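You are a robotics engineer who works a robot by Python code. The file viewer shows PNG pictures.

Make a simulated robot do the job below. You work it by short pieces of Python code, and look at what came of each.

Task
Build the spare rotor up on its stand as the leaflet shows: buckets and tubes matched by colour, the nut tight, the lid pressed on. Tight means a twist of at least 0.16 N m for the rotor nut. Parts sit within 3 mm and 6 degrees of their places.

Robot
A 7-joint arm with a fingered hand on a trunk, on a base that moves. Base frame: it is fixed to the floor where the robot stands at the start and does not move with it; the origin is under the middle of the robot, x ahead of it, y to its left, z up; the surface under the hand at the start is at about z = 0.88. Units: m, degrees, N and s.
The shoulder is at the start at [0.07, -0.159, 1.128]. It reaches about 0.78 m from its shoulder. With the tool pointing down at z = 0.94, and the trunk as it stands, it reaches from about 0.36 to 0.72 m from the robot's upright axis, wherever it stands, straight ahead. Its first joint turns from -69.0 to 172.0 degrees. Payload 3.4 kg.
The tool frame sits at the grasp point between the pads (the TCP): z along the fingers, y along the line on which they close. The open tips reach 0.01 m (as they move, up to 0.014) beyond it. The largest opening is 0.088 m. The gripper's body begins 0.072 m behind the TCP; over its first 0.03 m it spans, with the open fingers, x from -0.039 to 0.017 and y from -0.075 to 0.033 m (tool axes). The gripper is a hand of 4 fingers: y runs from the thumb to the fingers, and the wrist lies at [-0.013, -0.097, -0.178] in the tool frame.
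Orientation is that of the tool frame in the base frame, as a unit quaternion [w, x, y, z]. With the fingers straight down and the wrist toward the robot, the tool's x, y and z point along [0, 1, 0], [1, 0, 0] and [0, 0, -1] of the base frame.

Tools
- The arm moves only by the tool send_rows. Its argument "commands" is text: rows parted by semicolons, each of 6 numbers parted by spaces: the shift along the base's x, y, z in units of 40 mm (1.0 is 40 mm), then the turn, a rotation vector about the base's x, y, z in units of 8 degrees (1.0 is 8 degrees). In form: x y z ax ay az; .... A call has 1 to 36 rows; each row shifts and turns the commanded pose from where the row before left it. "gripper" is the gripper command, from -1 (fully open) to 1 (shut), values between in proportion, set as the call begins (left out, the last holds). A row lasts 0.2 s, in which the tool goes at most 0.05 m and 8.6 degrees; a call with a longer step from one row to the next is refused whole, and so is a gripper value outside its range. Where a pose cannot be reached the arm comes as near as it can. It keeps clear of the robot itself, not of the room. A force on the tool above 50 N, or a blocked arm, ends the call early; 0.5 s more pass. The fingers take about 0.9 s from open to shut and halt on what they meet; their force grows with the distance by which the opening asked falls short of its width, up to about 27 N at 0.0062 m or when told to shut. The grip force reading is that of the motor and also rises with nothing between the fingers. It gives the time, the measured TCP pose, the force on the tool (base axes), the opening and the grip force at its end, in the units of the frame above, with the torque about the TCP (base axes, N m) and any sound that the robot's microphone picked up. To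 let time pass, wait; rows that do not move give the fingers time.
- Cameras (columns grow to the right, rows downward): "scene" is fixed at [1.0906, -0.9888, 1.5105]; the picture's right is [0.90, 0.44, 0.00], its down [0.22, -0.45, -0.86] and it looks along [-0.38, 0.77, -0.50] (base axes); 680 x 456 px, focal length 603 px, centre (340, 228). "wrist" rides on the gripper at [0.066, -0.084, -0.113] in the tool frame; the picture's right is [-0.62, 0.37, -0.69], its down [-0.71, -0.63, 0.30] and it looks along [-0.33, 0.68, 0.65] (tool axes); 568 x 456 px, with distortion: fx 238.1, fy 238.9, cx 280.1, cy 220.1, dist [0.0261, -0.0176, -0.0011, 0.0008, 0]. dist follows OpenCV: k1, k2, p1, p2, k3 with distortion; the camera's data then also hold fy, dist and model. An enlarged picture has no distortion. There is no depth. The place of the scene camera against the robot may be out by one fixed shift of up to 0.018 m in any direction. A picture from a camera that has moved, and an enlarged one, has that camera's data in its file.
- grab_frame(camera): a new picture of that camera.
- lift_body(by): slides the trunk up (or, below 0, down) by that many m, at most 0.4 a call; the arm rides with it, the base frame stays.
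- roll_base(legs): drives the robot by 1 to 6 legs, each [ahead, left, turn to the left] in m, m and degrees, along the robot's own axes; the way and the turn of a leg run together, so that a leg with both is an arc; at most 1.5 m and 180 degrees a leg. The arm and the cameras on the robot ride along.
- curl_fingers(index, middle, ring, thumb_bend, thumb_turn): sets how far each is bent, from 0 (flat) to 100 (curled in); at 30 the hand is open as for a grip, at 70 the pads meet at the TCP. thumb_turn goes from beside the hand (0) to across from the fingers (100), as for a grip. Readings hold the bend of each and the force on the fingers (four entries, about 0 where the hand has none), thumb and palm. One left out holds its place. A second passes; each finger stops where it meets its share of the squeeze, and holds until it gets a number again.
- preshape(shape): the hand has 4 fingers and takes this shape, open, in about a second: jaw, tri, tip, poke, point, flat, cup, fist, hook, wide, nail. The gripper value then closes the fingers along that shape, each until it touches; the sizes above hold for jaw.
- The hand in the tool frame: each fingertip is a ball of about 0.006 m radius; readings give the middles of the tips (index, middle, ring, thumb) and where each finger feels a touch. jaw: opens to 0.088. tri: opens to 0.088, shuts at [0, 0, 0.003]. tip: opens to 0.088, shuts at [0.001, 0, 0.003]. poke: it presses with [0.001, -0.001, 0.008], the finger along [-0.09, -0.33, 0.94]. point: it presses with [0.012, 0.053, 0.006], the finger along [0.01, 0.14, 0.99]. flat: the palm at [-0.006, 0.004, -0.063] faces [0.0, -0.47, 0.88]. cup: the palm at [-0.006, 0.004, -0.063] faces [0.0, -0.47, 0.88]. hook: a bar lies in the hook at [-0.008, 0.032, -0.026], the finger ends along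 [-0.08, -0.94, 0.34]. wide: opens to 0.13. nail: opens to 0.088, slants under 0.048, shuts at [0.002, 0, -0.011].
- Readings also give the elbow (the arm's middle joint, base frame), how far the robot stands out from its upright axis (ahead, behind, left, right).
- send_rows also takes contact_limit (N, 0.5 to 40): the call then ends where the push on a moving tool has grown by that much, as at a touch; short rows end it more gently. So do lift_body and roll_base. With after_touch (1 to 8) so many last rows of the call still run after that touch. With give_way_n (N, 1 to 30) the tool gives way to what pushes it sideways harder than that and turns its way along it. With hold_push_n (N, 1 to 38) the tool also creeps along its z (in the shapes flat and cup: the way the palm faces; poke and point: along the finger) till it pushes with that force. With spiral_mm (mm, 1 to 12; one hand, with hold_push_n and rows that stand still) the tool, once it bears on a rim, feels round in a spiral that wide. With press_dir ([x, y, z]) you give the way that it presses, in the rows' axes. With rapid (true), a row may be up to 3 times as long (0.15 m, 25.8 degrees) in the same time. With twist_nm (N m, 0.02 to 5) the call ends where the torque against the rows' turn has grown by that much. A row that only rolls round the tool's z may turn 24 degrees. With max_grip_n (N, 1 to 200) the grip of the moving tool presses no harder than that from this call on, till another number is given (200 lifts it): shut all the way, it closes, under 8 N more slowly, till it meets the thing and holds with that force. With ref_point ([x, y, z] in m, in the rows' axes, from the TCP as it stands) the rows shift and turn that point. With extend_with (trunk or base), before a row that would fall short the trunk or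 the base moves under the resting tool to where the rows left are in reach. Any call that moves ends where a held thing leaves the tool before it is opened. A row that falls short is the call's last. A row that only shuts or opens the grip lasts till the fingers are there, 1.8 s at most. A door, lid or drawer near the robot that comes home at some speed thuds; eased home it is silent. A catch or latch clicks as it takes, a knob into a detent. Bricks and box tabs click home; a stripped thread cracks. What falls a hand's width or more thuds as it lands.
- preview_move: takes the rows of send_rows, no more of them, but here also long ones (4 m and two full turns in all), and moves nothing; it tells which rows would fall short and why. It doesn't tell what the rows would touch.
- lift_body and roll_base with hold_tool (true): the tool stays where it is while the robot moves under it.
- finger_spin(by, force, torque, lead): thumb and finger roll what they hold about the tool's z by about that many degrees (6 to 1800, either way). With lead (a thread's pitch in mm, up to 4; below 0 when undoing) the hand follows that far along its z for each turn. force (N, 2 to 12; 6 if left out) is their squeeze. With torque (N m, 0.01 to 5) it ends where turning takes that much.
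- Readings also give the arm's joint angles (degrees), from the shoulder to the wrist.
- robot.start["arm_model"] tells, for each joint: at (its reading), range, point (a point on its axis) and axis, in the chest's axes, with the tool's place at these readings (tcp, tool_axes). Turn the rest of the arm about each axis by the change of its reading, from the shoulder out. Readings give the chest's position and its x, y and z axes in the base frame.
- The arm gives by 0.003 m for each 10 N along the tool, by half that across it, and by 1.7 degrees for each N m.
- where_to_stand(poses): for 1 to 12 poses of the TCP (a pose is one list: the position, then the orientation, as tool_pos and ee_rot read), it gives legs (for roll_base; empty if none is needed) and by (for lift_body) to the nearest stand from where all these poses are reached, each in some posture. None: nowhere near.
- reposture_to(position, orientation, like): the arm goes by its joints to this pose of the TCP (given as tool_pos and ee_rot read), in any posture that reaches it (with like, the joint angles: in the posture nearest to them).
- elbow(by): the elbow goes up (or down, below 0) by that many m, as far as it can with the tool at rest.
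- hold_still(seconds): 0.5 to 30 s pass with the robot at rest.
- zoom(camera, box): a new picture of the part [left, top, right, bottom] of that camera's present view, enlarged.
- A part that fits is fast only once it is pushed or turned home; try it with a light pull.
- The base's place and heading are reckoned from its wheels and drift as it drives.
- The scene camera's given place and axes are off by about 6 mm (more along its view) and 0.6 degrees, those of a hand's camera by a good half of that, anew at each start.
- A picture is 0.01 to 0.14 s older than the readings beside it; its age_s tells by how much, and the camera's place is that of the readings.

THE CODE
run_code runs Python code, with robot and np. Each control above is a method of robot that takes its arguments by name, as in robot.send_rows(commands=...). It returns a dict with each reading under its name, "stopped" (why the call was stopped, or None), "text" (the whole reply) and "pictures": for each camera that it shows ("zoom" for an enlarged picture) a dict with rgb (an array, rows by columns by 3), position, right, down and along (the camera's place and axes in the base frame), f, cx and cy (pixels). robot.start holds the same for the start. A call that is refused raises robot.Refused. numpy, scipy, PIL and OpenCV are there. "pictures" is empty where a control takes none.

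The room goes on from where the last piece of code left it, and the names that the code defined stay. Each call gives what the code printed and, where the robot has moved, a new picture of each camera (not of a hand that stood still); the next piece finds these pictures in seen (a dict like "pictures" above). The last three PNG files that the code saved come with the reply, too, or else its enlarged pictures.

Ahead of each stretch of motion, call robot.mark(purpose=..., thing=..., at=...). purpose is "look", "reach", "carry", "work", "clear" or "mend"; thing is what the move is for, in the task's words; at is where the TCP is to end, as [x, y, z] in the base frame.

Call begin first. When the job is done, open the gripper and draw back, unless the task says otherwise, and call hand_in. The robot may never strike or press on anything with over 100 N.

Request:
begin()

```text
The code runs in /workdir/runs/start0.
time_s: 0.0
tool_pos: [0.525, -0.1635, 1.0965]
ee_rot: [-0.001, 0.707, 0.707, 0.0]
force: [0.5, 0.8, -0.3]
wrist_torque: [0.03, -0.01, 0.03]
finger_gap: 0.0875
grip_force: 0.1
shape: jaw
bend: [30.0, 30.0, 30.0, 30.0, 97.0]
finger forces: [0.1, 0.0, 0.0, 0.0, 0.1, 0.0]
fingertips: [[0.005, 0.049, 0.0026], [-0.0093, 0.0504, 0.0035], [-0.0235, 0.0498, -0.0001], [-0.0006, -0.0502, 0.0007]]
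joint angles: [148.3, 47.7, 44.2, 106.9, 96.3, 58.0, -128.4]
elbow: [0.1951, -0.3509, 1.2926]
trunk travel left (down, up): [-0.75, 0.09]
robot x, y, heading: [-0.0006, 0.0021, 0.0]
stands out: [0.589, 0.225, 0.226, 0.431]
chest position: [0.0019, -0.0019, 1.1283]
chest axes: [[1.0, 0.0, -0.0005], [0.0, 1.0, 0.0013], [0.0005, -0.0013, 1.0]]
at 0 s; pictures: scene, wrist
```

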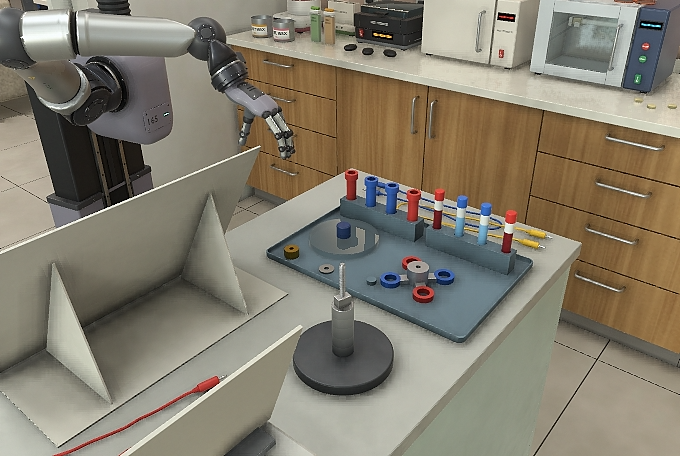

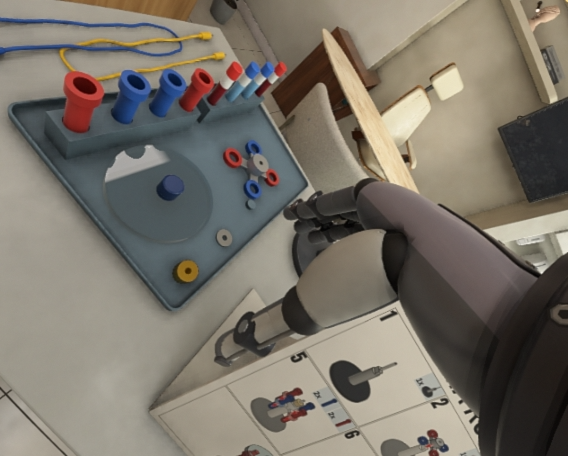

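```python
from PIL import Image
print(robot.start.keys())
print(robot.start['arm_model'])
for k,v in robot.start['pictures'].items():
    print(k,{a:b for a,b in v.items() if a!='rgb'})
def sv(p,name): Image.fromarray(p['rgb']).save(name)
r=robot.zoom(camera='scene',box=[250,150,550,350]); sv(r['pictures']['zoom'],'a.png')
r=robot.zoom(camera='wrist',box=[150,280,480,456]); sv(r['pictures']['zoom'],'b.png')
r=robot.zoom(camera='wrist',box=[0,40,320,320]); sv(r['pictures']['zoom'],'c.png')
print(r['text'])
```

```text
dict_keys(['stopped', 'text', 'time_s', 'tool_pos', 'ee_rot', 'force', 'wrist_torque', 'finger_gap', 'grip_force', 'shape', 'bend', 'finger forces', 'fingertips', 'joint angles', 'elbow', 'trunk travel left (down, up)', 'robot x, y, heading', 'stands out', 'chest position', 'chest axes', 'pictures', 'arm_model'])
{'at': [148.3, 47.74, 44.23, 106.94, 96.33, 57.99, -128.39], 'range': [[-66.0, 170.0], [-23.0, 147.0], [-147.0, 147.0], [2.0, 144.0], [-164.0, 164.0], [-115.0, 115.0], [-172.0, 172.0]], 'point': [[0.0694, -0.0907, 0.0004], [0.0694, -0.1573, 0.0005], [0.0991, -0.2193, 0.0486], [0.1934, -0.3507, 0.1627], [0.2796, -0.3049, 0.1688], [0.4266, -0.1729, 0.1475], [0.4597, -0.1729, 0.1036]], 'axis': [[0.0, -1.0, 0.0013], [0.8511, -0.0007, -0.5251], [0.3531, -0.7394, 0.5733], [-0.3152, 0.4829, 0.817], [0.7398, 0.6643, -0.1072], [-0.6256, 0.6203, -0.4731], [0.6022, -0.0015, -0.7983]], 'slides': [False, False, False, False, False, False, False], 'tcp': [0.5236, -0.1606, -0.0303], 'tool_axes': [[0.0003, 1.0, -0.0016], [1.0, -0.0003, 0.0005], [0.0005, -0.0016, -1.0]]}
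scene {'position': array([ 1.0906, -0.9888,  1.5105]), 'right': array([0.8969, 0.4422, 0.    ]), 'down': array([ 0.2229, -0.4521, -0.8636]), 'along': array([-0.3819,  0.7746, -0.5041]), 'f': 602.9, 'cx': 340.0, 'cy': 228.0, 'age_s': 0.08}
wrist {'position': array([ 0.4414, -0.098 ,  1.2063]), 'right': array([ 0.3704, -0.6202,  0.6916]), 'down': array([-0.6292, -0.7153, -0.3043]), 'along': array([ 0.6833, -0.3224, -0.6551]), 'f': 238.1, 'cx': 280.1, 'cy': 220.1, 'fy': 238.9, 'dist': array([ 0.0261, -0.0176, -0.0011,  0.0008,  0.    ]), 'model': 'radial', 'age_s': 0.099}
1.60 times; it has an f, cx and cy of its own
at 0 s; pictures: a.png, b.png, c.png
```

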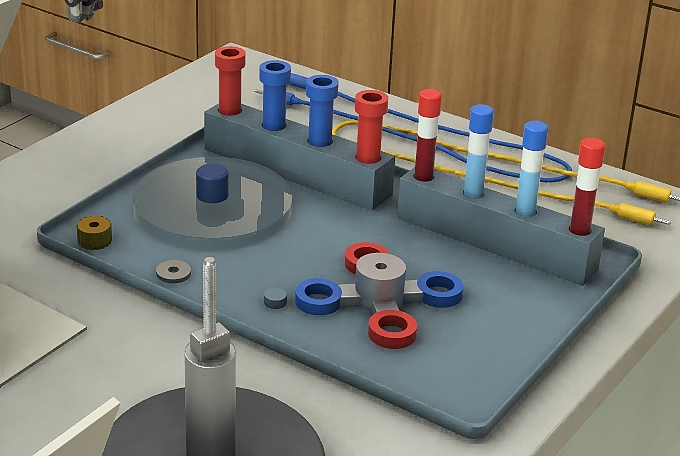

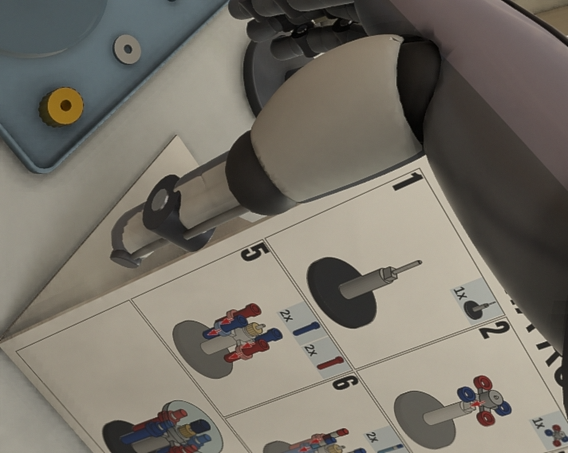

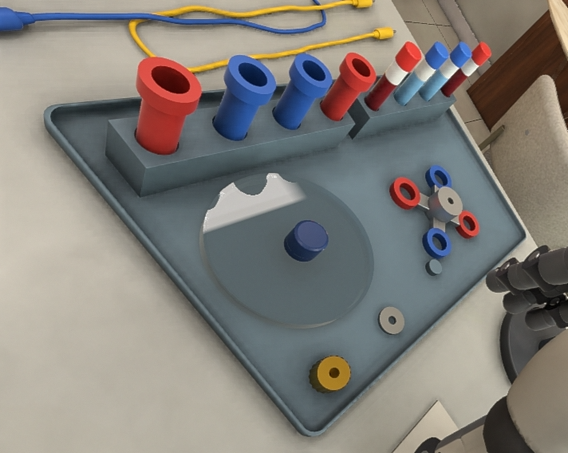

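```python
import cv2
from scipy.spatial.transform import Rotation as R
def zoom(cam,box,name=None,rot=0):
    r=robot.zoom(camera=cam,box=[int(b) for b in box]); p=r['pictures']['zoom']
    if name:
        im=Image.fromarray(p['rgb'])
        if rot: im=im.rotate(rot,expand=True,resample=Image.BICUBIC)
        im.save(name)
    return p
zoom('wrist',[310,320,450,432],'a.png',rot=110)
zoom('wrist',[230,350,370,456],'b.png',rot=110)
zoom('wrist',[360,370,490,456],'c.png',rot=110)
```

```text
at 0 s; pictures: a.png, b.png, c.png
```

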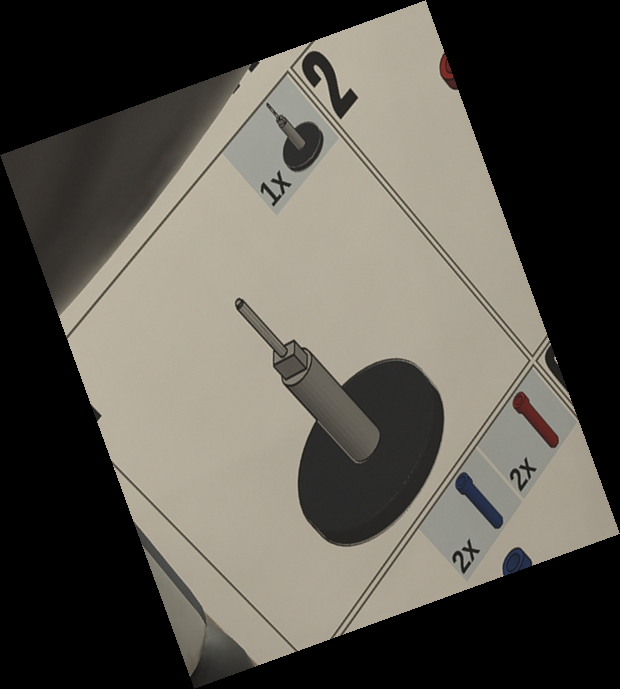

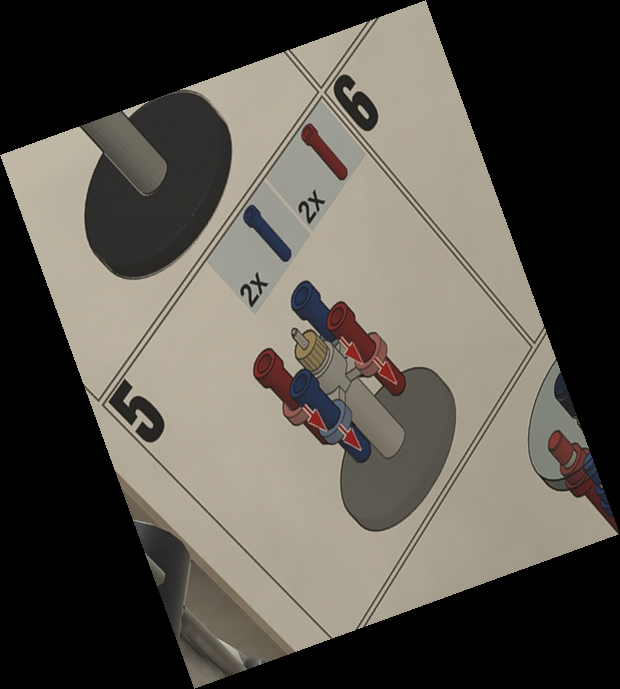

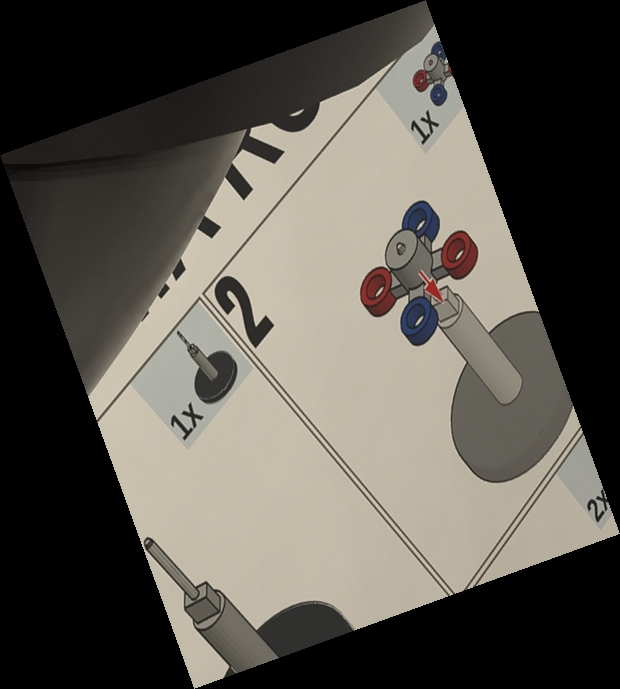

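```python
zs1=zoom('scene',[285,250,405,400],'a.png')
zs2=zoom('scene',[355,240,475,320],'b.png')
zs3=zoom('scene',[270,205,390,290],'c.png')
for z in (zs1,zs2,zs3): print({a:b for a,b in z.items() if a!='rgb'}, z['rgb'].shape)
```

```text
{'position': array([ 1.0906, -0.9888,  1.5105]), 'right': array([0.8969, 0.4422, 0.    ]), 'down': array([ 0.2229, -0.4521, -0.8636]), 'along': array([-0.3819,  0.7746, -0.5041]), 'f': 1832.7, 'cx': 324.8, 'cy': -66.9, 'age_s': 0.08} (456, 680, 3)
{'position': array([ 1.0906, -0.9888,  1.5105]), 'right': array([0.8969, 0.4422, 0.    ]), 'down': array([ 0.2229, -0.4521, -0.8636]), 'along': array([-0.3819,  0.7746, -0.5041]), 'f': 3416.2, 'cx': -85.0, 'cy': -66.7, 'age_s': 0.08} (456, 680, 3)
{'position': array([ 1.0906, -0.9888,  1.5105]), 'right': array([0.8969, 0.4422, 0.    ]), 'down': array([ 0.2229, -0.4521, -0.8636]), 'along': array([-0.3819,  0.7746, -0.5041]), 'f': 3234.2, 'cx': 393.6, 'cy': 123.4, 'age_s': 0.08} (456, 680, 3)
at 0 s; pictures: a.png, b.png, c.png
```

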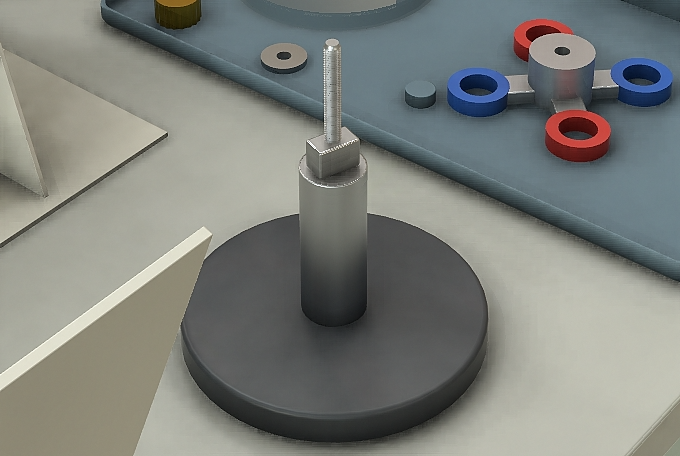

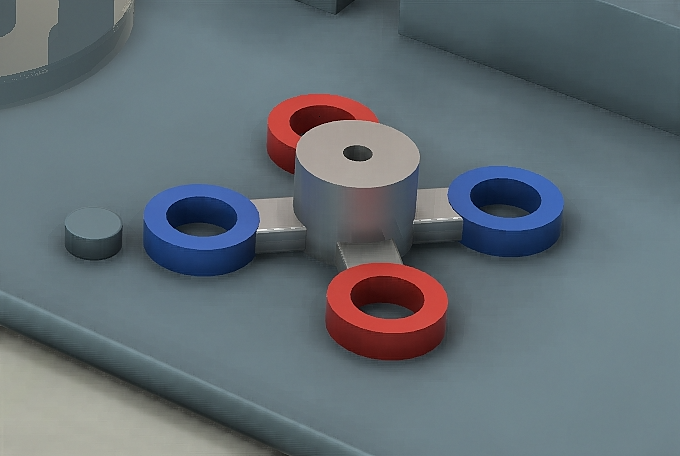

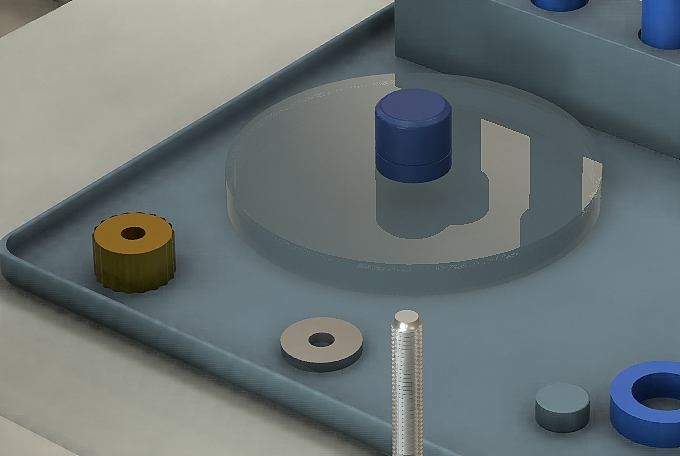

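```python
np.set_printoptions(precision=4,suppress=True)
def ray(p,u,v):
    if 'dist' in p and p.get('dist') is not None:
        K=np.array([[p['f'],0,p['cx']],[0,p.get('fy',p['f']),p['cy']],[0,0,1]])
        x,y=cv2.undistortPoints(np.array([[[u,v]]],float),K,np.array(p['dist'],float))[0,0]
    else:
        x=(u-p['cx'])/p['f']; y=(v-p['cy'])/p.get('fy',p['f'])
    d=np.array(p['along'])+x*np.array(p['right'])+y*np.array(p['down'])
    return np.array(p['position'],float),d/np.linalg.norm(d)
def onz(p,u,v,z):
    o,d=ray(p,u,v); return o+d*(z-o[2])/d[2]
def tri(*obs):
    A=np.zeros((3,3));b=np.zeros(3);rs=[]
    for p,u,v in obs:
        o,d=ray(p,u,v);M=np.eye(3)-np.outer(d,d);A+=M;b+=M@o;rs.append((o,M))
    X=np.linalg.solve(A,b)
    return X,[round(float(np.linalg.norm(M@(X-o))),4) for o,M in rs]
def proj(p,X):
    X=np.atleast_2d(np.array(X,float))-np.array(p['position'])
    c=np.stack([X@np.array(p['right']),X@np.array(p['down']),X@np.array(p['along'])],1)
    x=c[:,0]/c[:,2];y=c[:,1]/c[:,2]
    if 'dist' in p and p.get('dist') is not None:
        k1,k2,p1,p2,k3=p['dist'];r2=x*x+y*y;s=1+k1*r2+k2*r2**2+k3*r2**3
        x,y=x*s+2*p1*x*y+p2*(r2+2*x*x),y*s+p1*(r2+2*y*y)+2*p2*x*y
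    return np.stack([p['f']*x+p['cx'],p.get('fy',p['f'])*y+p['cy']],1).squeeze()
S0=robot.start['pictures']['scene'];W0=robot.start['pictures']['wrist']
print('nut',tri((zs3,133,233),(W0,187.5,271)))
print('washer',tri((zs3,321,339),(W0,224.5,237.5)))
print('hub',tri((zs2,357,153),(W0,261,163)))
print('lid knob',tri((zs3,413,107),(W0,172,185)))
print('red bucket',tri((S0,351.5,173),(W0,85,86)))
print('board top corner',onz(S0,260,147,1.1),onz(S0,260,147,1.05))
print('base plate',onz(S0,288,294,.88),onz(S0,60,446,.88),onz(W0,252,289,.88),onz(W0,150,409,.88))
print('stand',onz(zs1,334,315,.895))
print('table corner',onz(S0,582,243,.88),onz(S0,342,172,.88))
for u,v in [(268,255),(462,343),(533,262)]: print('tray',onz(S0,u,v,.89))
zoom('scene',[0,130,330,456],'a.png')
zoom('scene',[335,160,435,250],'b.png')
zoom('scene',[420,180,530,280],'c.png')
```

```text
nut (array([ 0.574 , -0.1663,  0.8994]), [0.0078, 0.0078])
washer (array([ 0.6575, -0.1815,  0.8876]), [0.0072, 0.0072])
hub (array([ 0.8201, -0.1416,  0.9129]), [0.0069, 0.0069])
lid knob (array([ 0.6396, -0.0733,  0.9168]), [0.008, 0.008])
red bucket (array([0.6077, 0.0347, 0.9765]), [0.0062, 0.0062])
board top corner [ 0.5291 -0.1673  1.1   ] [ 0.4607 -0.0672  1.05  ]
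base plate [ 0.6326 -0.2653  0.88  ] [ 0.5362 -0.6754  0.88  ] [ 0.6228 -0.2782  0.88  ] [ 0.4381 -0.2387  0.88  ]
stand [ 0.7928 -0.3746  0.895 ]
table corner [1.071  0.1399 0.88  ] [0.4962 0.228  0.88  ]
tray [ 0.543  -0.1868  0.89  ]
tray [ 0.9441 -0.2672  0.89  ]
tray [0.9983 0.0109 0.89  ]
at 0 s; pictures: a.png, b.png, c.png
```

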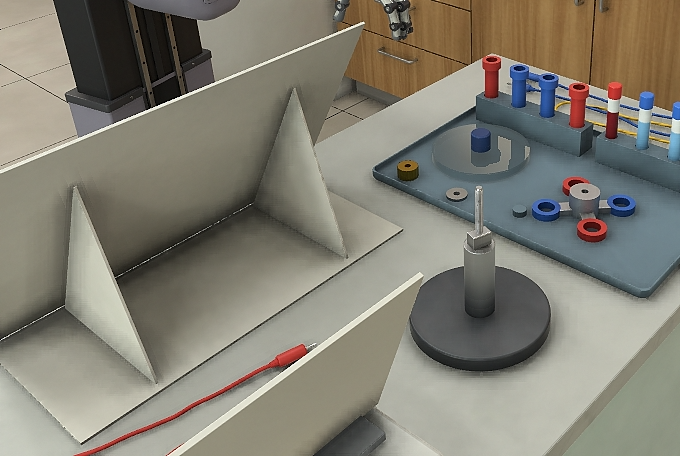

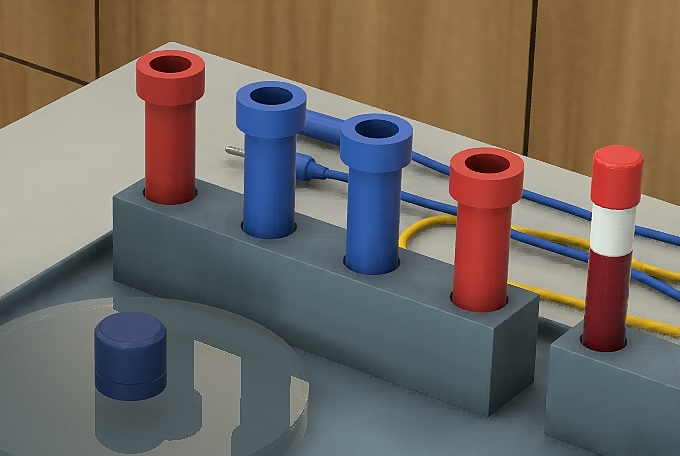

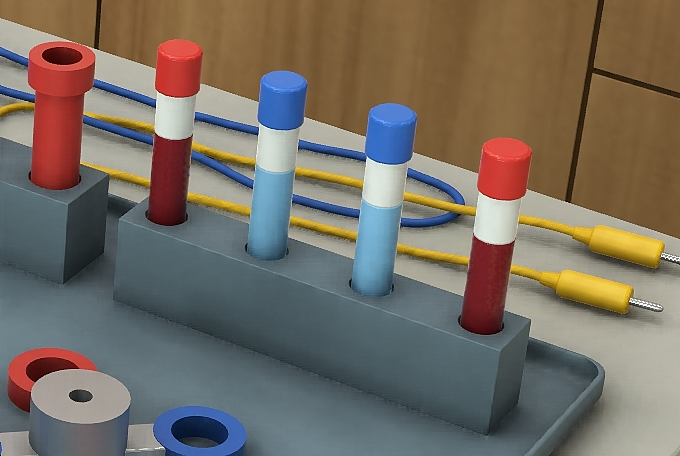

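```python
AM=robot.start['arm_model']
def q2R(q): return R.from_quat([q[1],q[2],q[3],q[0]]).as_matrix()
def R2q(M):
    x,y,z,w=R.from_matrix(M).as_quat(); return [w,x,y,z]
def Rz(a): return R.from_euler('z',a,degrees=True).as_matrix()
R0=np.array([[0,1,0],[1,0,0],[0,0,-1.]]).T
def Rt(yaw): return Rz(yaw)@R0   # yaw = heading of the tool's y
def fk(q):
    M=np.eye(3);t=np.zeros(3);pts=[]
    for i in range(7):
        p=np.array(AM['point'][i]);a=np.array(AM['axis'][i]);a=a/np.linalg.norm(a)
        pts.append(M@p+t)
        Ri=R.from_rotvec(a*np.radians(q[i]-AM['at'][i])).as_matrix()
        t=t+M@(p-Ri@p);M=M@Ri
    return M@np.array(AM['tcp'])+t, M@np.array(AM['tool_axes']).T, np.array(pts)
print('near edge',onz(W0,0,368,.88),onz(W0,85,456,.88))
print('far edge',onz(S0,582,243,.88),onz(S0,385,456,.88))
# board: bottom-left corner and left edge
B0=onz(W0,150,409,.88); Bb=onz(W0,252,289,.88)
ex=(Bb-B0)/np.linalg.norm(Bb-B0); ey=np.array([ex[1],-ex[0],0])
print(B0,ex,ey)
o,d=ray(S0,260,147); t=((B0-o)@ey)/(d@ey); Btop=o+t*d; print('top',Btop)
o,d=ray(W0,398,305); t=((B0-o)@ey)/(d@ey); print('edge pt',o+t*d)
print('second board',onz(S0,301,326,1.0),onz(S0,301,326,1.05),onz(S0,268,424,.89))
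CamT=np.array([0.066,-0.084,-0.113])
Rs=q2R(robot.start['ee_rot']);Ps=np.array(robot.start['tool_pos'])
CamR=Rs.T@np.stack([W0['right'],W0['down'],W0['along']],1); CamT=Rs.T@(W0['position']-Ps); print(CamT,CamR)
def wcam(P,M):
    C=M@CamR; d=dict(W0); d.update(position=np.array(P)+M@CamT,right=C[:,0],down=C[:,1],along=C[:,2]); return d
im=np.hstack([W0['rgb'].copy()]*1)
outs=[]
for P,yaw in [((0.42,-0.2,1.15),-50),((0.40,-0.25,1.17),-60),((0.38,-0.2,1.13),-65),((0.45,-0.2,1.2),-70)]:
    c=wcam(P,Rt(yaw)); im=W0['rgb'].copy()
    for a in np.linspace(0,1,4):
        pts=np.array([B0+(Btop-B0)*a+ey*b for b in np.linspace(0,.43,20)]); cv2.polylines(im,[proj(c,pts).astype(np.int32)],False,(255,0,0),2)
    for b in np.linspace(0,.43,5):
        pts=np.array([B0+(Btop-B0)*a+ey*b for a in np.linspace(0,1,20)]); cv2.polylines(im,[proj(c,pts).astype(np.int32)],False,(255,0,0),2)
    outs.append(im)
Image.fromarray(np.vstack([np.hstack(outs[:2]),np.hstack(outs[2:])])).save('a.png')
```

```text
near edge [ 0.411  -0.1042  0.88  ] [ 0.3877 -0.2094  0.88  ]
far edge [1.071  0.1399 0.88  ] [ 0.9155 -0.5056  0.88  ]
[ 0.4381 -0.2387  0.88  ] [ 0.9779 -0.2091  0.    ] [-0.2091 -0.9779  0.    ]
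top [ 0.6019 -0.2738  1.1532]
edge pt [ 0.5639 -0.2656  1.1257]
second board [ 0.7708 -0.4561  1.    ] [ 0.8022 -0.5083  1.05  ] [ 0.7613 -0.5344  0.89  ]
[ 0.0657 -0.0838 -0.1096] [[-0.6192 -0.7157 -0.3233]
 [ 0.3694 -0.6288  0.6842]
 [-0.693   0.3042  0.6537]]
at 0 s; pictures: a.png
```

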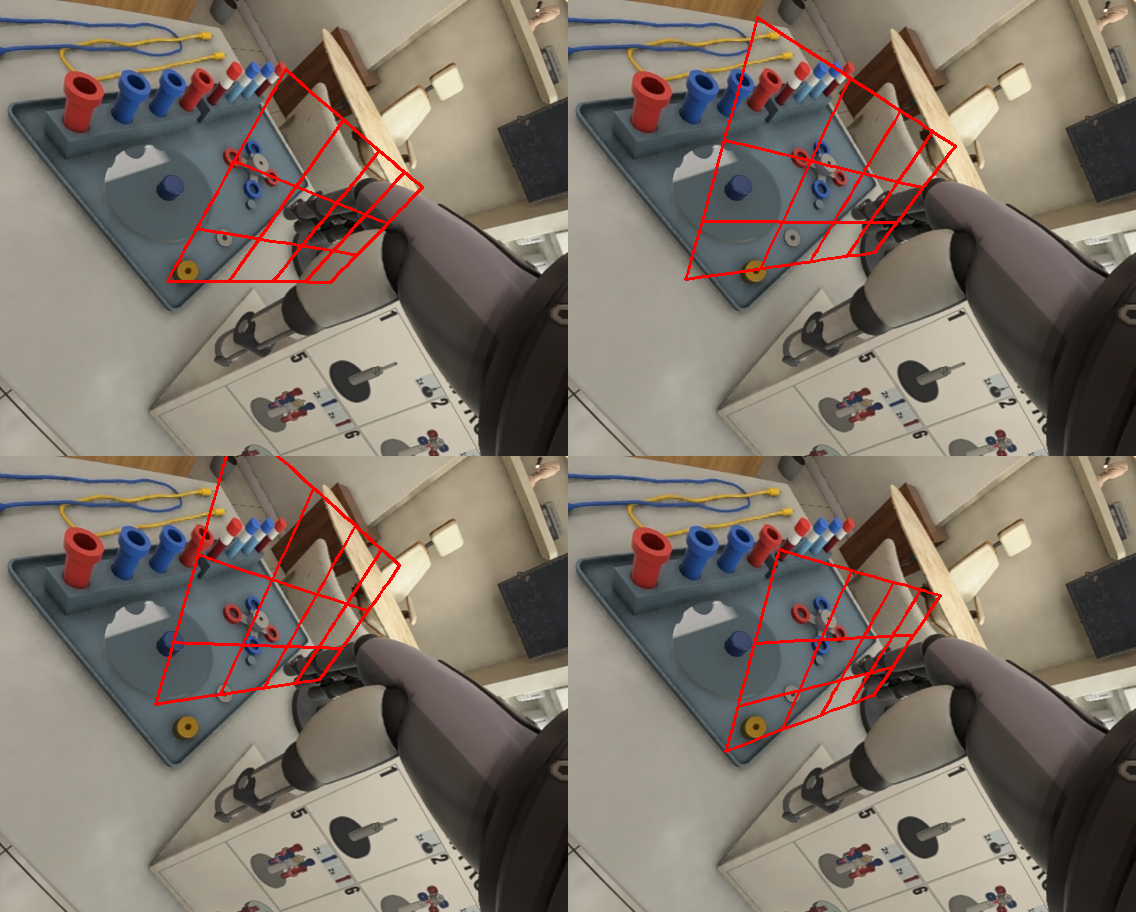

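```python
from scipy.spatial.transform import Slerp
last=dict(robot.start)
def upd(r,show=True):
    global last
    last=r
    if show:
        print('t',r['time_s'],'stop',r['stopped'],'P',r['tool_pos'],'yaw/tilt',np.round(ypr(q2R(r['ee_rot'])),1),'F',r['force'],'T',r['wrist_torque'],'gap',r['finger_gap'],'grip',r['grip_force'],'ff',r['finger forces'],'q',r['joint angles'],'elb',r['elbow'])
    return r
def ypr(M):
    return R.from_matrix(M@R0.T).as_euler('ZYX',degrees=True)
def pose(): return np.array(last['tool_pos']),q2R(last['ee_rot'])
def mkrows(wps,start=None,step=0.035,ang=7.5,ease=True):
    P,M=start if start is not None else pose()
    Ps=[np.array(P,float)];Ms=[M]
    for w in wps:
        Ps.append(np.array(w[0],float) if w[0] is not None else Ps[-1]);Ms.append(w[1] if w[1] is not None else Ms[-1])
    cost=[max(np.linalg.norm(Ps[i+1]-Ps[i])/(wps[i][2] if len(wps[i])>2 else step),np.degrees(R.from_matrix(Ms[i+1]@Ms[i].T).magnitude())/ang,1e-6) for i in range(len(wps))]
    s=np.r_[0,np.cumsum(cost)];T=s[-1]
    if ease and T>2:
        n=int(np.ceil(T+1.0)); w=np.ones(n); w[0]=.55;w[-1]=.45
    else:
        n=max(1,int(np.ceil(T))); w=np.ones(n)
    ss=np.r_[0,np.cumsum(w)/w.sum()*T]; ss[-1]=T; ss=np.clip(ss,0,T)
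    sl=Slerp(s,R.from_matrix(np.array(Ms)))
    PP=np.stack([np.interp(ss,s,np.array(Ps)[:,k]) for k in range(3)],1);RR=sl(ss)
    rows=[np.r_[(PP[i+1]-PP[i])/.04,np.degrees((RR[i+1]*RR[i].inv()).as_rotvec())/8] for i in range(n)]
    return rows
def txt(rows): return '; '.join(' '.join('%.4f'%x for x in r) for r in rows)
def go(wps,step=0.035,ang=7.5,tail=0,start=None,**kw):
    rows=mkrows(wps,start=start,step=step,ang=ang)+[np.zeros(6)]*tail
    return upd(robot.send_rows(commands=txt(rows),**kw))
def prev(wps,**kw):
    r=robot.preview_move(commands=txt(mkrows(wps,**kw))); print(r['text']); return r
r=prev([((0.41,-0.25,1.17),Rt(-70))]); print(r.keys())
for P,y in [((0.79,-0.37,1.0),-20),((0.82,-0.14,0.9),0)]:
    print(robot.where_to_stand(poses=[list(P)+R2q(Rt(y))])['text'])
```

```text
every row is in reach
fingertips at the last pose, as now bent (base frame): [[0.431, -0.293, 1.168], [0.418, -0.299, 1.167], [0.405, -0.304, 1.17], [0.392, -0.202, 1.168]]
dict_keys(['stopped', 'text', 'every row is in reach', 'fingertips at the last pose, as now bent (base frame)', 'pictures'])
legs: [[0.15, -0.075, 0.0], [0.0, 0.0, 60.0]]
by: 0.0
legs: [[0.15, 0.075, 0.0], [0.0, 0.0, 15.0]]
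by: 0.0
at 0 s; pictures: scene, wrist
```

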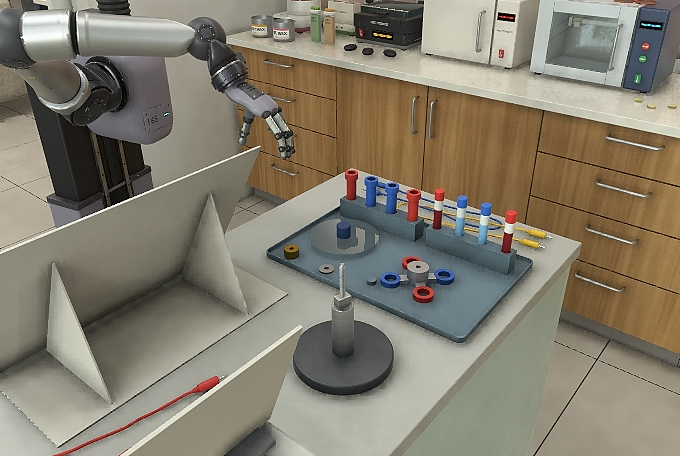

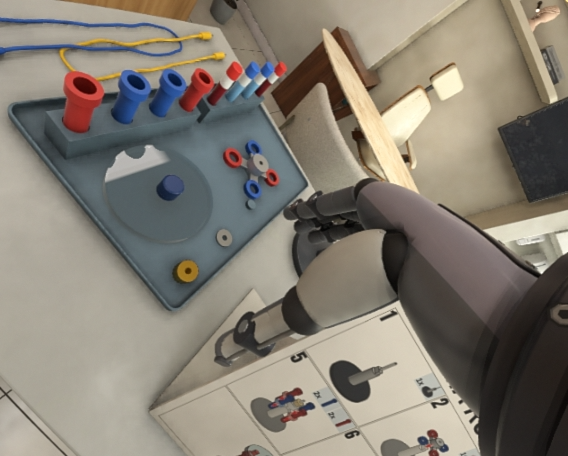

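```python
Z0={}
Z0['nut']=zoom('wrist',[160,210,260,290]);Z0['rotor']=zoom('wrist',[205,130,305,215]);Z0['lid']=zoom('wrist',[95,135,225,245])
Z0['buck']=zoom('wrist',[50,50,220,160]);Z0['tube']=zoom('wrist',[195,45,295,125])
Z0['hand']=zoom('scene',[215,85,330,165])
ZS={'stand':zs1,'rotor':zs2,'nut':zs3,'buck':zoom('scene',[335,160,435,250]),'tube':zoom('scene',[420,180,530,280]),'key':zoom('scene',[285,255,399,331])}
robot.mark(purpose='look',thing='leaflet',at=[0.41,-0.25,1.17])
go([((0.41,-0.25,1.17),Rt(-70))])
```

```text
t 3.4 stop None P [0.4111, -0.2499, 1.1702] yaw/tilt [-70.1   0.   -0.2] F [-0.4, -0.4, 0.2] T [0.01, -0.02, 0.04] gap 0.0875 grip 0.0 ff [0.0, 0.1, 0.1, 0.0, 0.0, 0.0] q [163.1, 48.2, 45.2, 111.4, 100.3, 107.6, -70.9] elb [0.1476, -0.3539, 1.3141]
at 3 s; pictures: scene, wrist, 024_zoom.png, 025_zoom.png, 026_zoom.png
```

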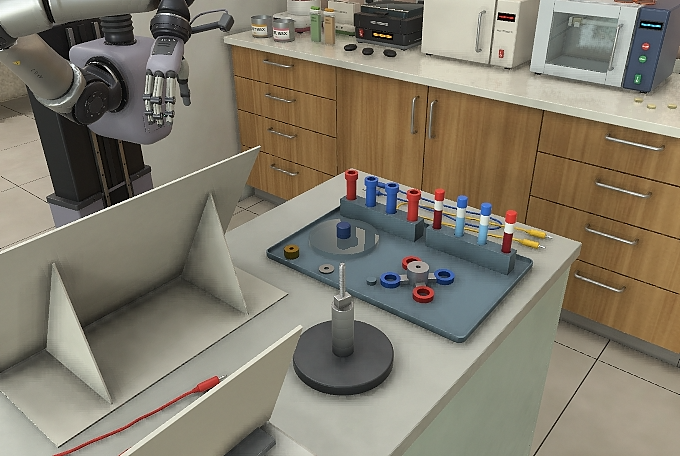

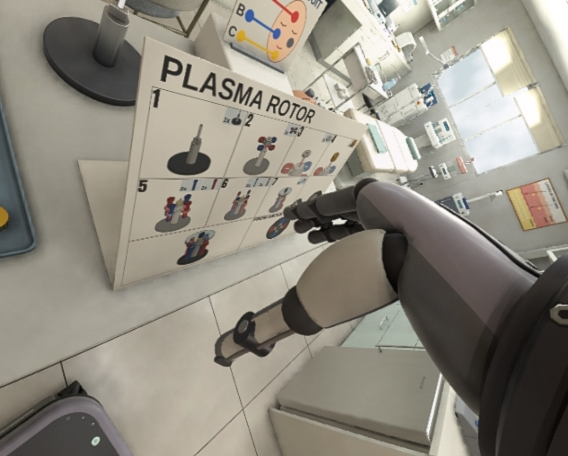

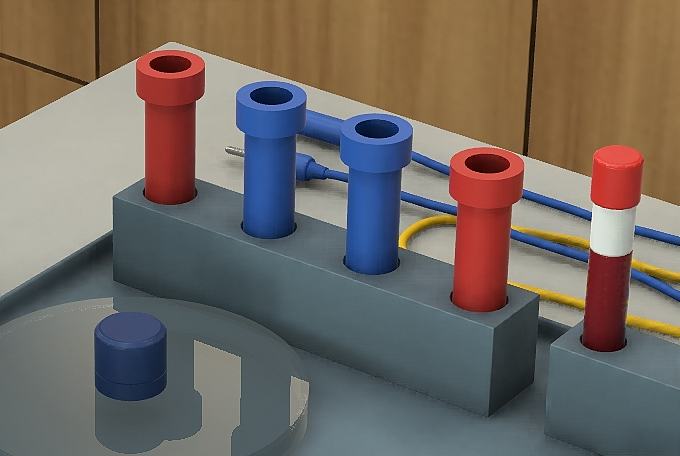

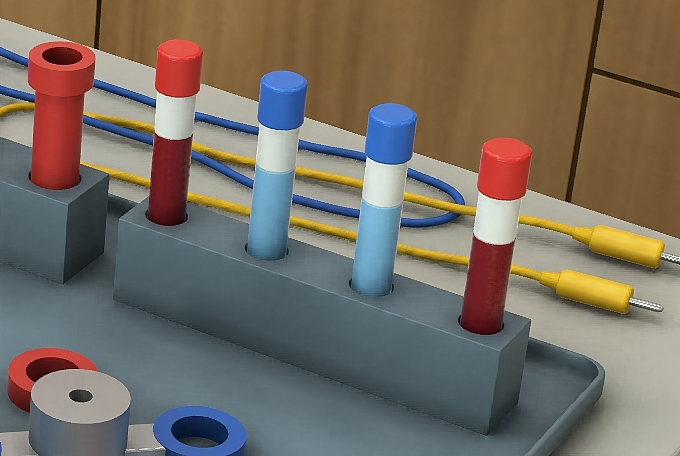

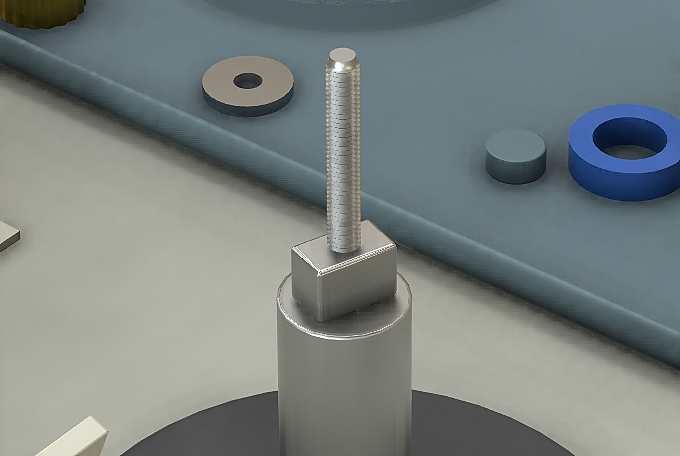

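```python
W1=robot.grab_frame(camera='wrist')['pictures']['wrist']
print('top corner',tri((W1,146,37),(S0,260,147)), 'bottom',tri((W1,114,290),(W0,150,409)),onz(W1,114,290,.88))
tiles=[]
for u in range(110,380,70):
    for v in range(50,290,55):
        tiles.append(zoom('wrist',[u,v,u+95,v+76]))
Bl=onz(W1,114,290,.882); 
o,d=ray(W1,146,37); t=((Bl-o)@ey)/(d@ey); Bt=o+t*d; print(Bl,Bt)
up=(Bt-Bl)/np.linalg.norm(Bt-Bl); Hb=np.linalg.norm(Bt-Bl)
def rect(tiles,a0,a1,b0,b1,res):
    A,B=np.meshgrid(np.arange(a0,a1,res),np.arange(b1,b0,-res))
    X=Bl+A[...,None]*ey+B[...,None]*up
    out=np.zeros(A.shape+(3,),np.uint8);best=np.full(A.shape,1e9)
    for p in tiles:
        uv=proj(p,X.reshape(-1,3)).reshape(A.shape+(2,)).astype(np.float32);h,w=p['rgb'].shape[:2]
        sc=np.maximum(abs(uv[...,0]/w-.5),abs(uv[...,1]/h-.5));m=(sc<.495)&(sc<best)
        out[m]=cv2.remap(p['rgb'],uv[...,0],uv[...,1],cv2.INTER_CUBIC)[m];best[m]=sc[m]
    return out
Image.fromarray(rect(tiles,-.01,.48,0,Hb,.0004)).save('a.png')
Image.fromarray(rect(tiles,.2,.48,.08,.29,.00025)).save('b.png')
Image.fromarray(rect(tiles,0,.25,.0,.29,.00025)).save('c.png')
```

```text
top corner (array([ 0.5907, -0.2653,  1.1465]), [0.0046, 0.0046]) bottom (array([ 0.4381, -0.2356,  0.8873]), [0.0001, 0.0001]) [ 0.4379 -0.2372  0.88  ]
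[ 0.4379 -0.2367  0.882 ] [ 0.5879 -0.2688  1.1447]
at 3 s; pictures: a.png, b.png, c.png
```

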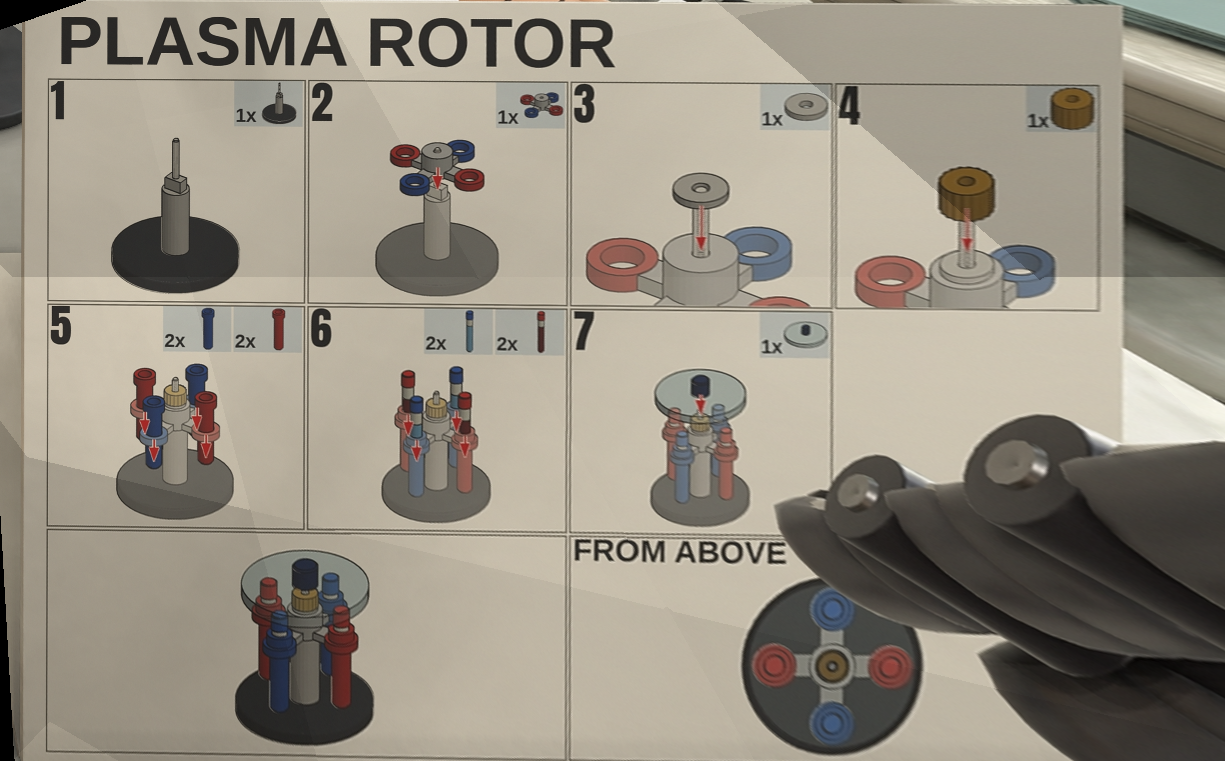

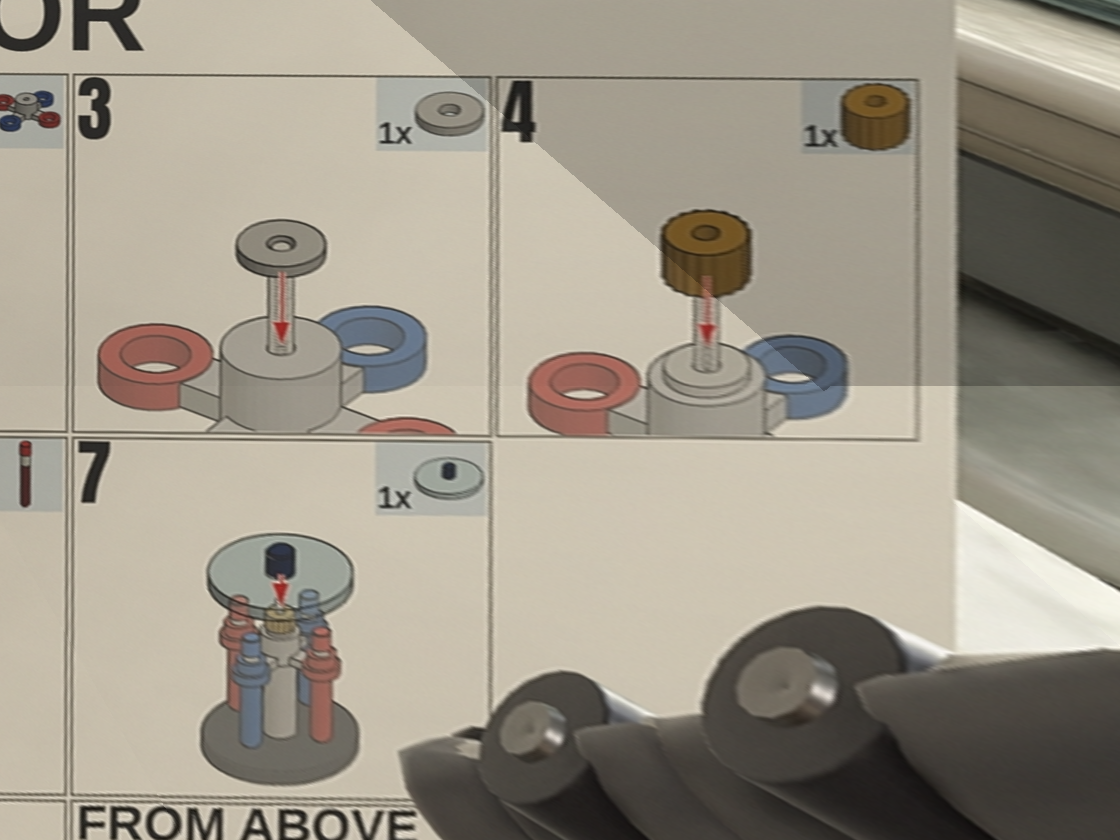

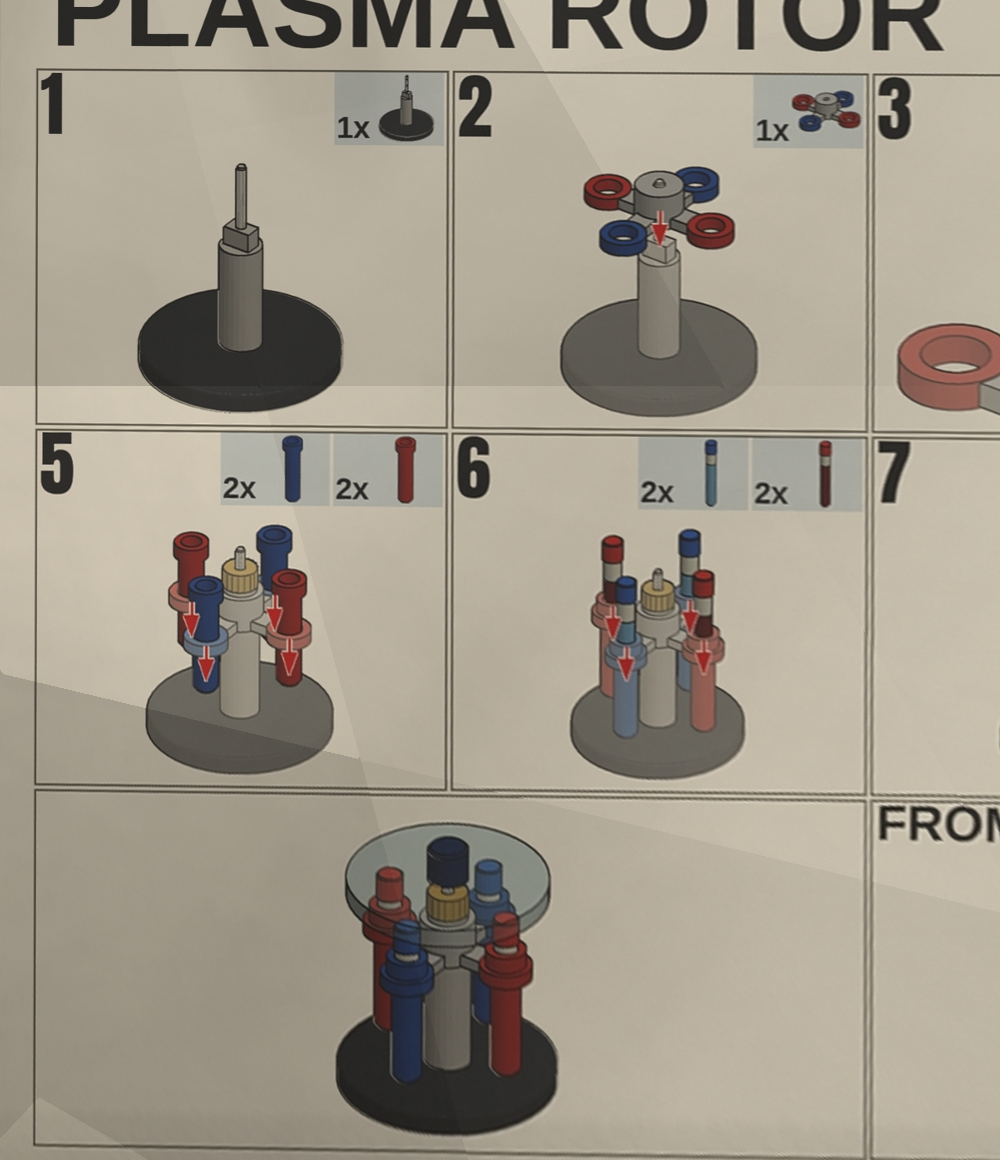

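```python
Image.fromarray(rect(tiles,.03,.2,.19,.27,.00013)).save('a.png')
zb=zoom('wrist',[0,340,150,456],'b.png')
for z in (0.1,0.2,0.3):
    print(z,[onz(W1,u,v,z)[:2] for u,v in [(0,437),(40,410),(75,395),(95,399),(108,412),(135,456)]])
print('near edge',onz(W1,0,388,.88),onz(W1,210,296,.88),onz(W1,300,256,.88))
zst=zoom('wrist',[30,0,160,110],'c.png')
Z1={'stand':zst,'hand':zoom('scene',[110,40,230,140])}
```

```text
0.1 [array([0.2057, 0.0249]), array([ 0.2028, -0.08  ]), array([ 0.1748, -0.1648]), array([ 0.1208, -0.2008]), array([ 0.0541, -0.2112]), array([-0.1381, -0.2089])]
0.2 [array([0.2259, 0.0101]), array([ 0.2232, -0.0859]), array([ 0.1976, -0.1635]), array([ 0.1482, -0.1964]), array([ 0.0871, -0.206 ]), array([-0.0888, -0.2039])]
0.3 [array([ 0.2461, -0.0046]), array([ 0.2437, -0.0918]), array([ 0.2204, -0.1622]), array([ 0.1756, -0.1921]), array([ 0.1201, -0.2007]), array([-0.0395, -0.1988])]
near edge [ 0.4045 -0.1103  0.88  ] [ 0.3498 -0.3521  0.88  ] [ 0.2891 -0.6197  0.88  ]
at 3 s; pictures: a.png, b.png, c.png
```

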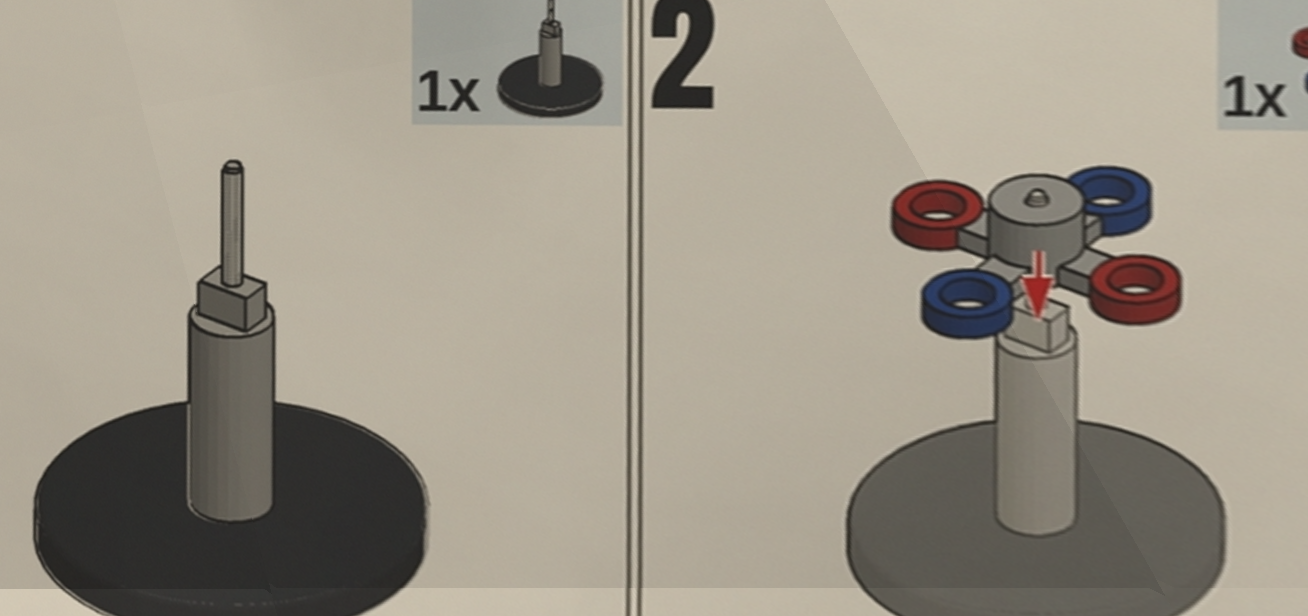

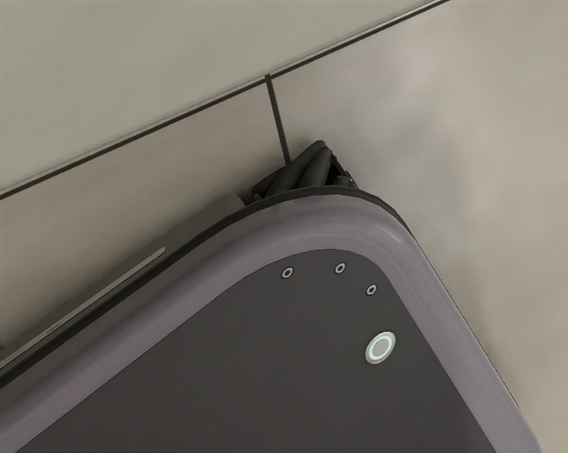

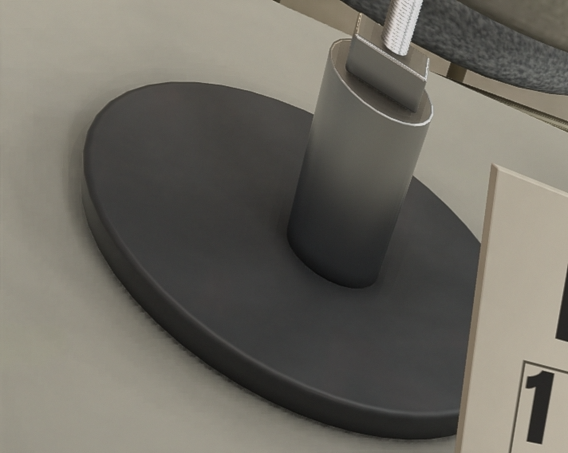

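```python
def side(*ps,name='a.png'):
    ims=[p['rgb'] if isinstance(p,dict) else p for p in ps]; h=max(i.shape[0] for i in ims)
    Image.fromarray(np.hstack([np.pad(i,((0,h-i.shape[0]),(0,0),(0,0))) for i in ims])).save(name)
side(Z0['nut'],Z0['rotor'],name='a.png');side(Z0['buck'],Z0['tube'],name='b.png');side(Z0['hand'],Z1['hand'],name='c.png')
print([Z0[k]['rgb'].shape for k in Z0])
ft=np.array(robot.start['fingertips'])
print(proj(Z0['hand'],Ps+ft@Rs.T)); P,M=pose(); print(proj(Z1['hand'],P+np.array(last['fingertips'])@M.T))
```

```text
[(453, 568, 3), (453, 568, 3), (453, 568, 3), (453, 568, 3), (453, 568, 3), (456, 680, 3)]
[[410.1747 387.5536]
 [390.0436 408.0058]
 [363.1334 413.7177]
 [129.4645 332.7024]]
[[306.2787 387.2753]
 [265.7391 389.3785]
 [225.6873 377.2692]
 [385.7957 289.4619]]
at 3 s; pictures: a.png, b.png, c.png
```

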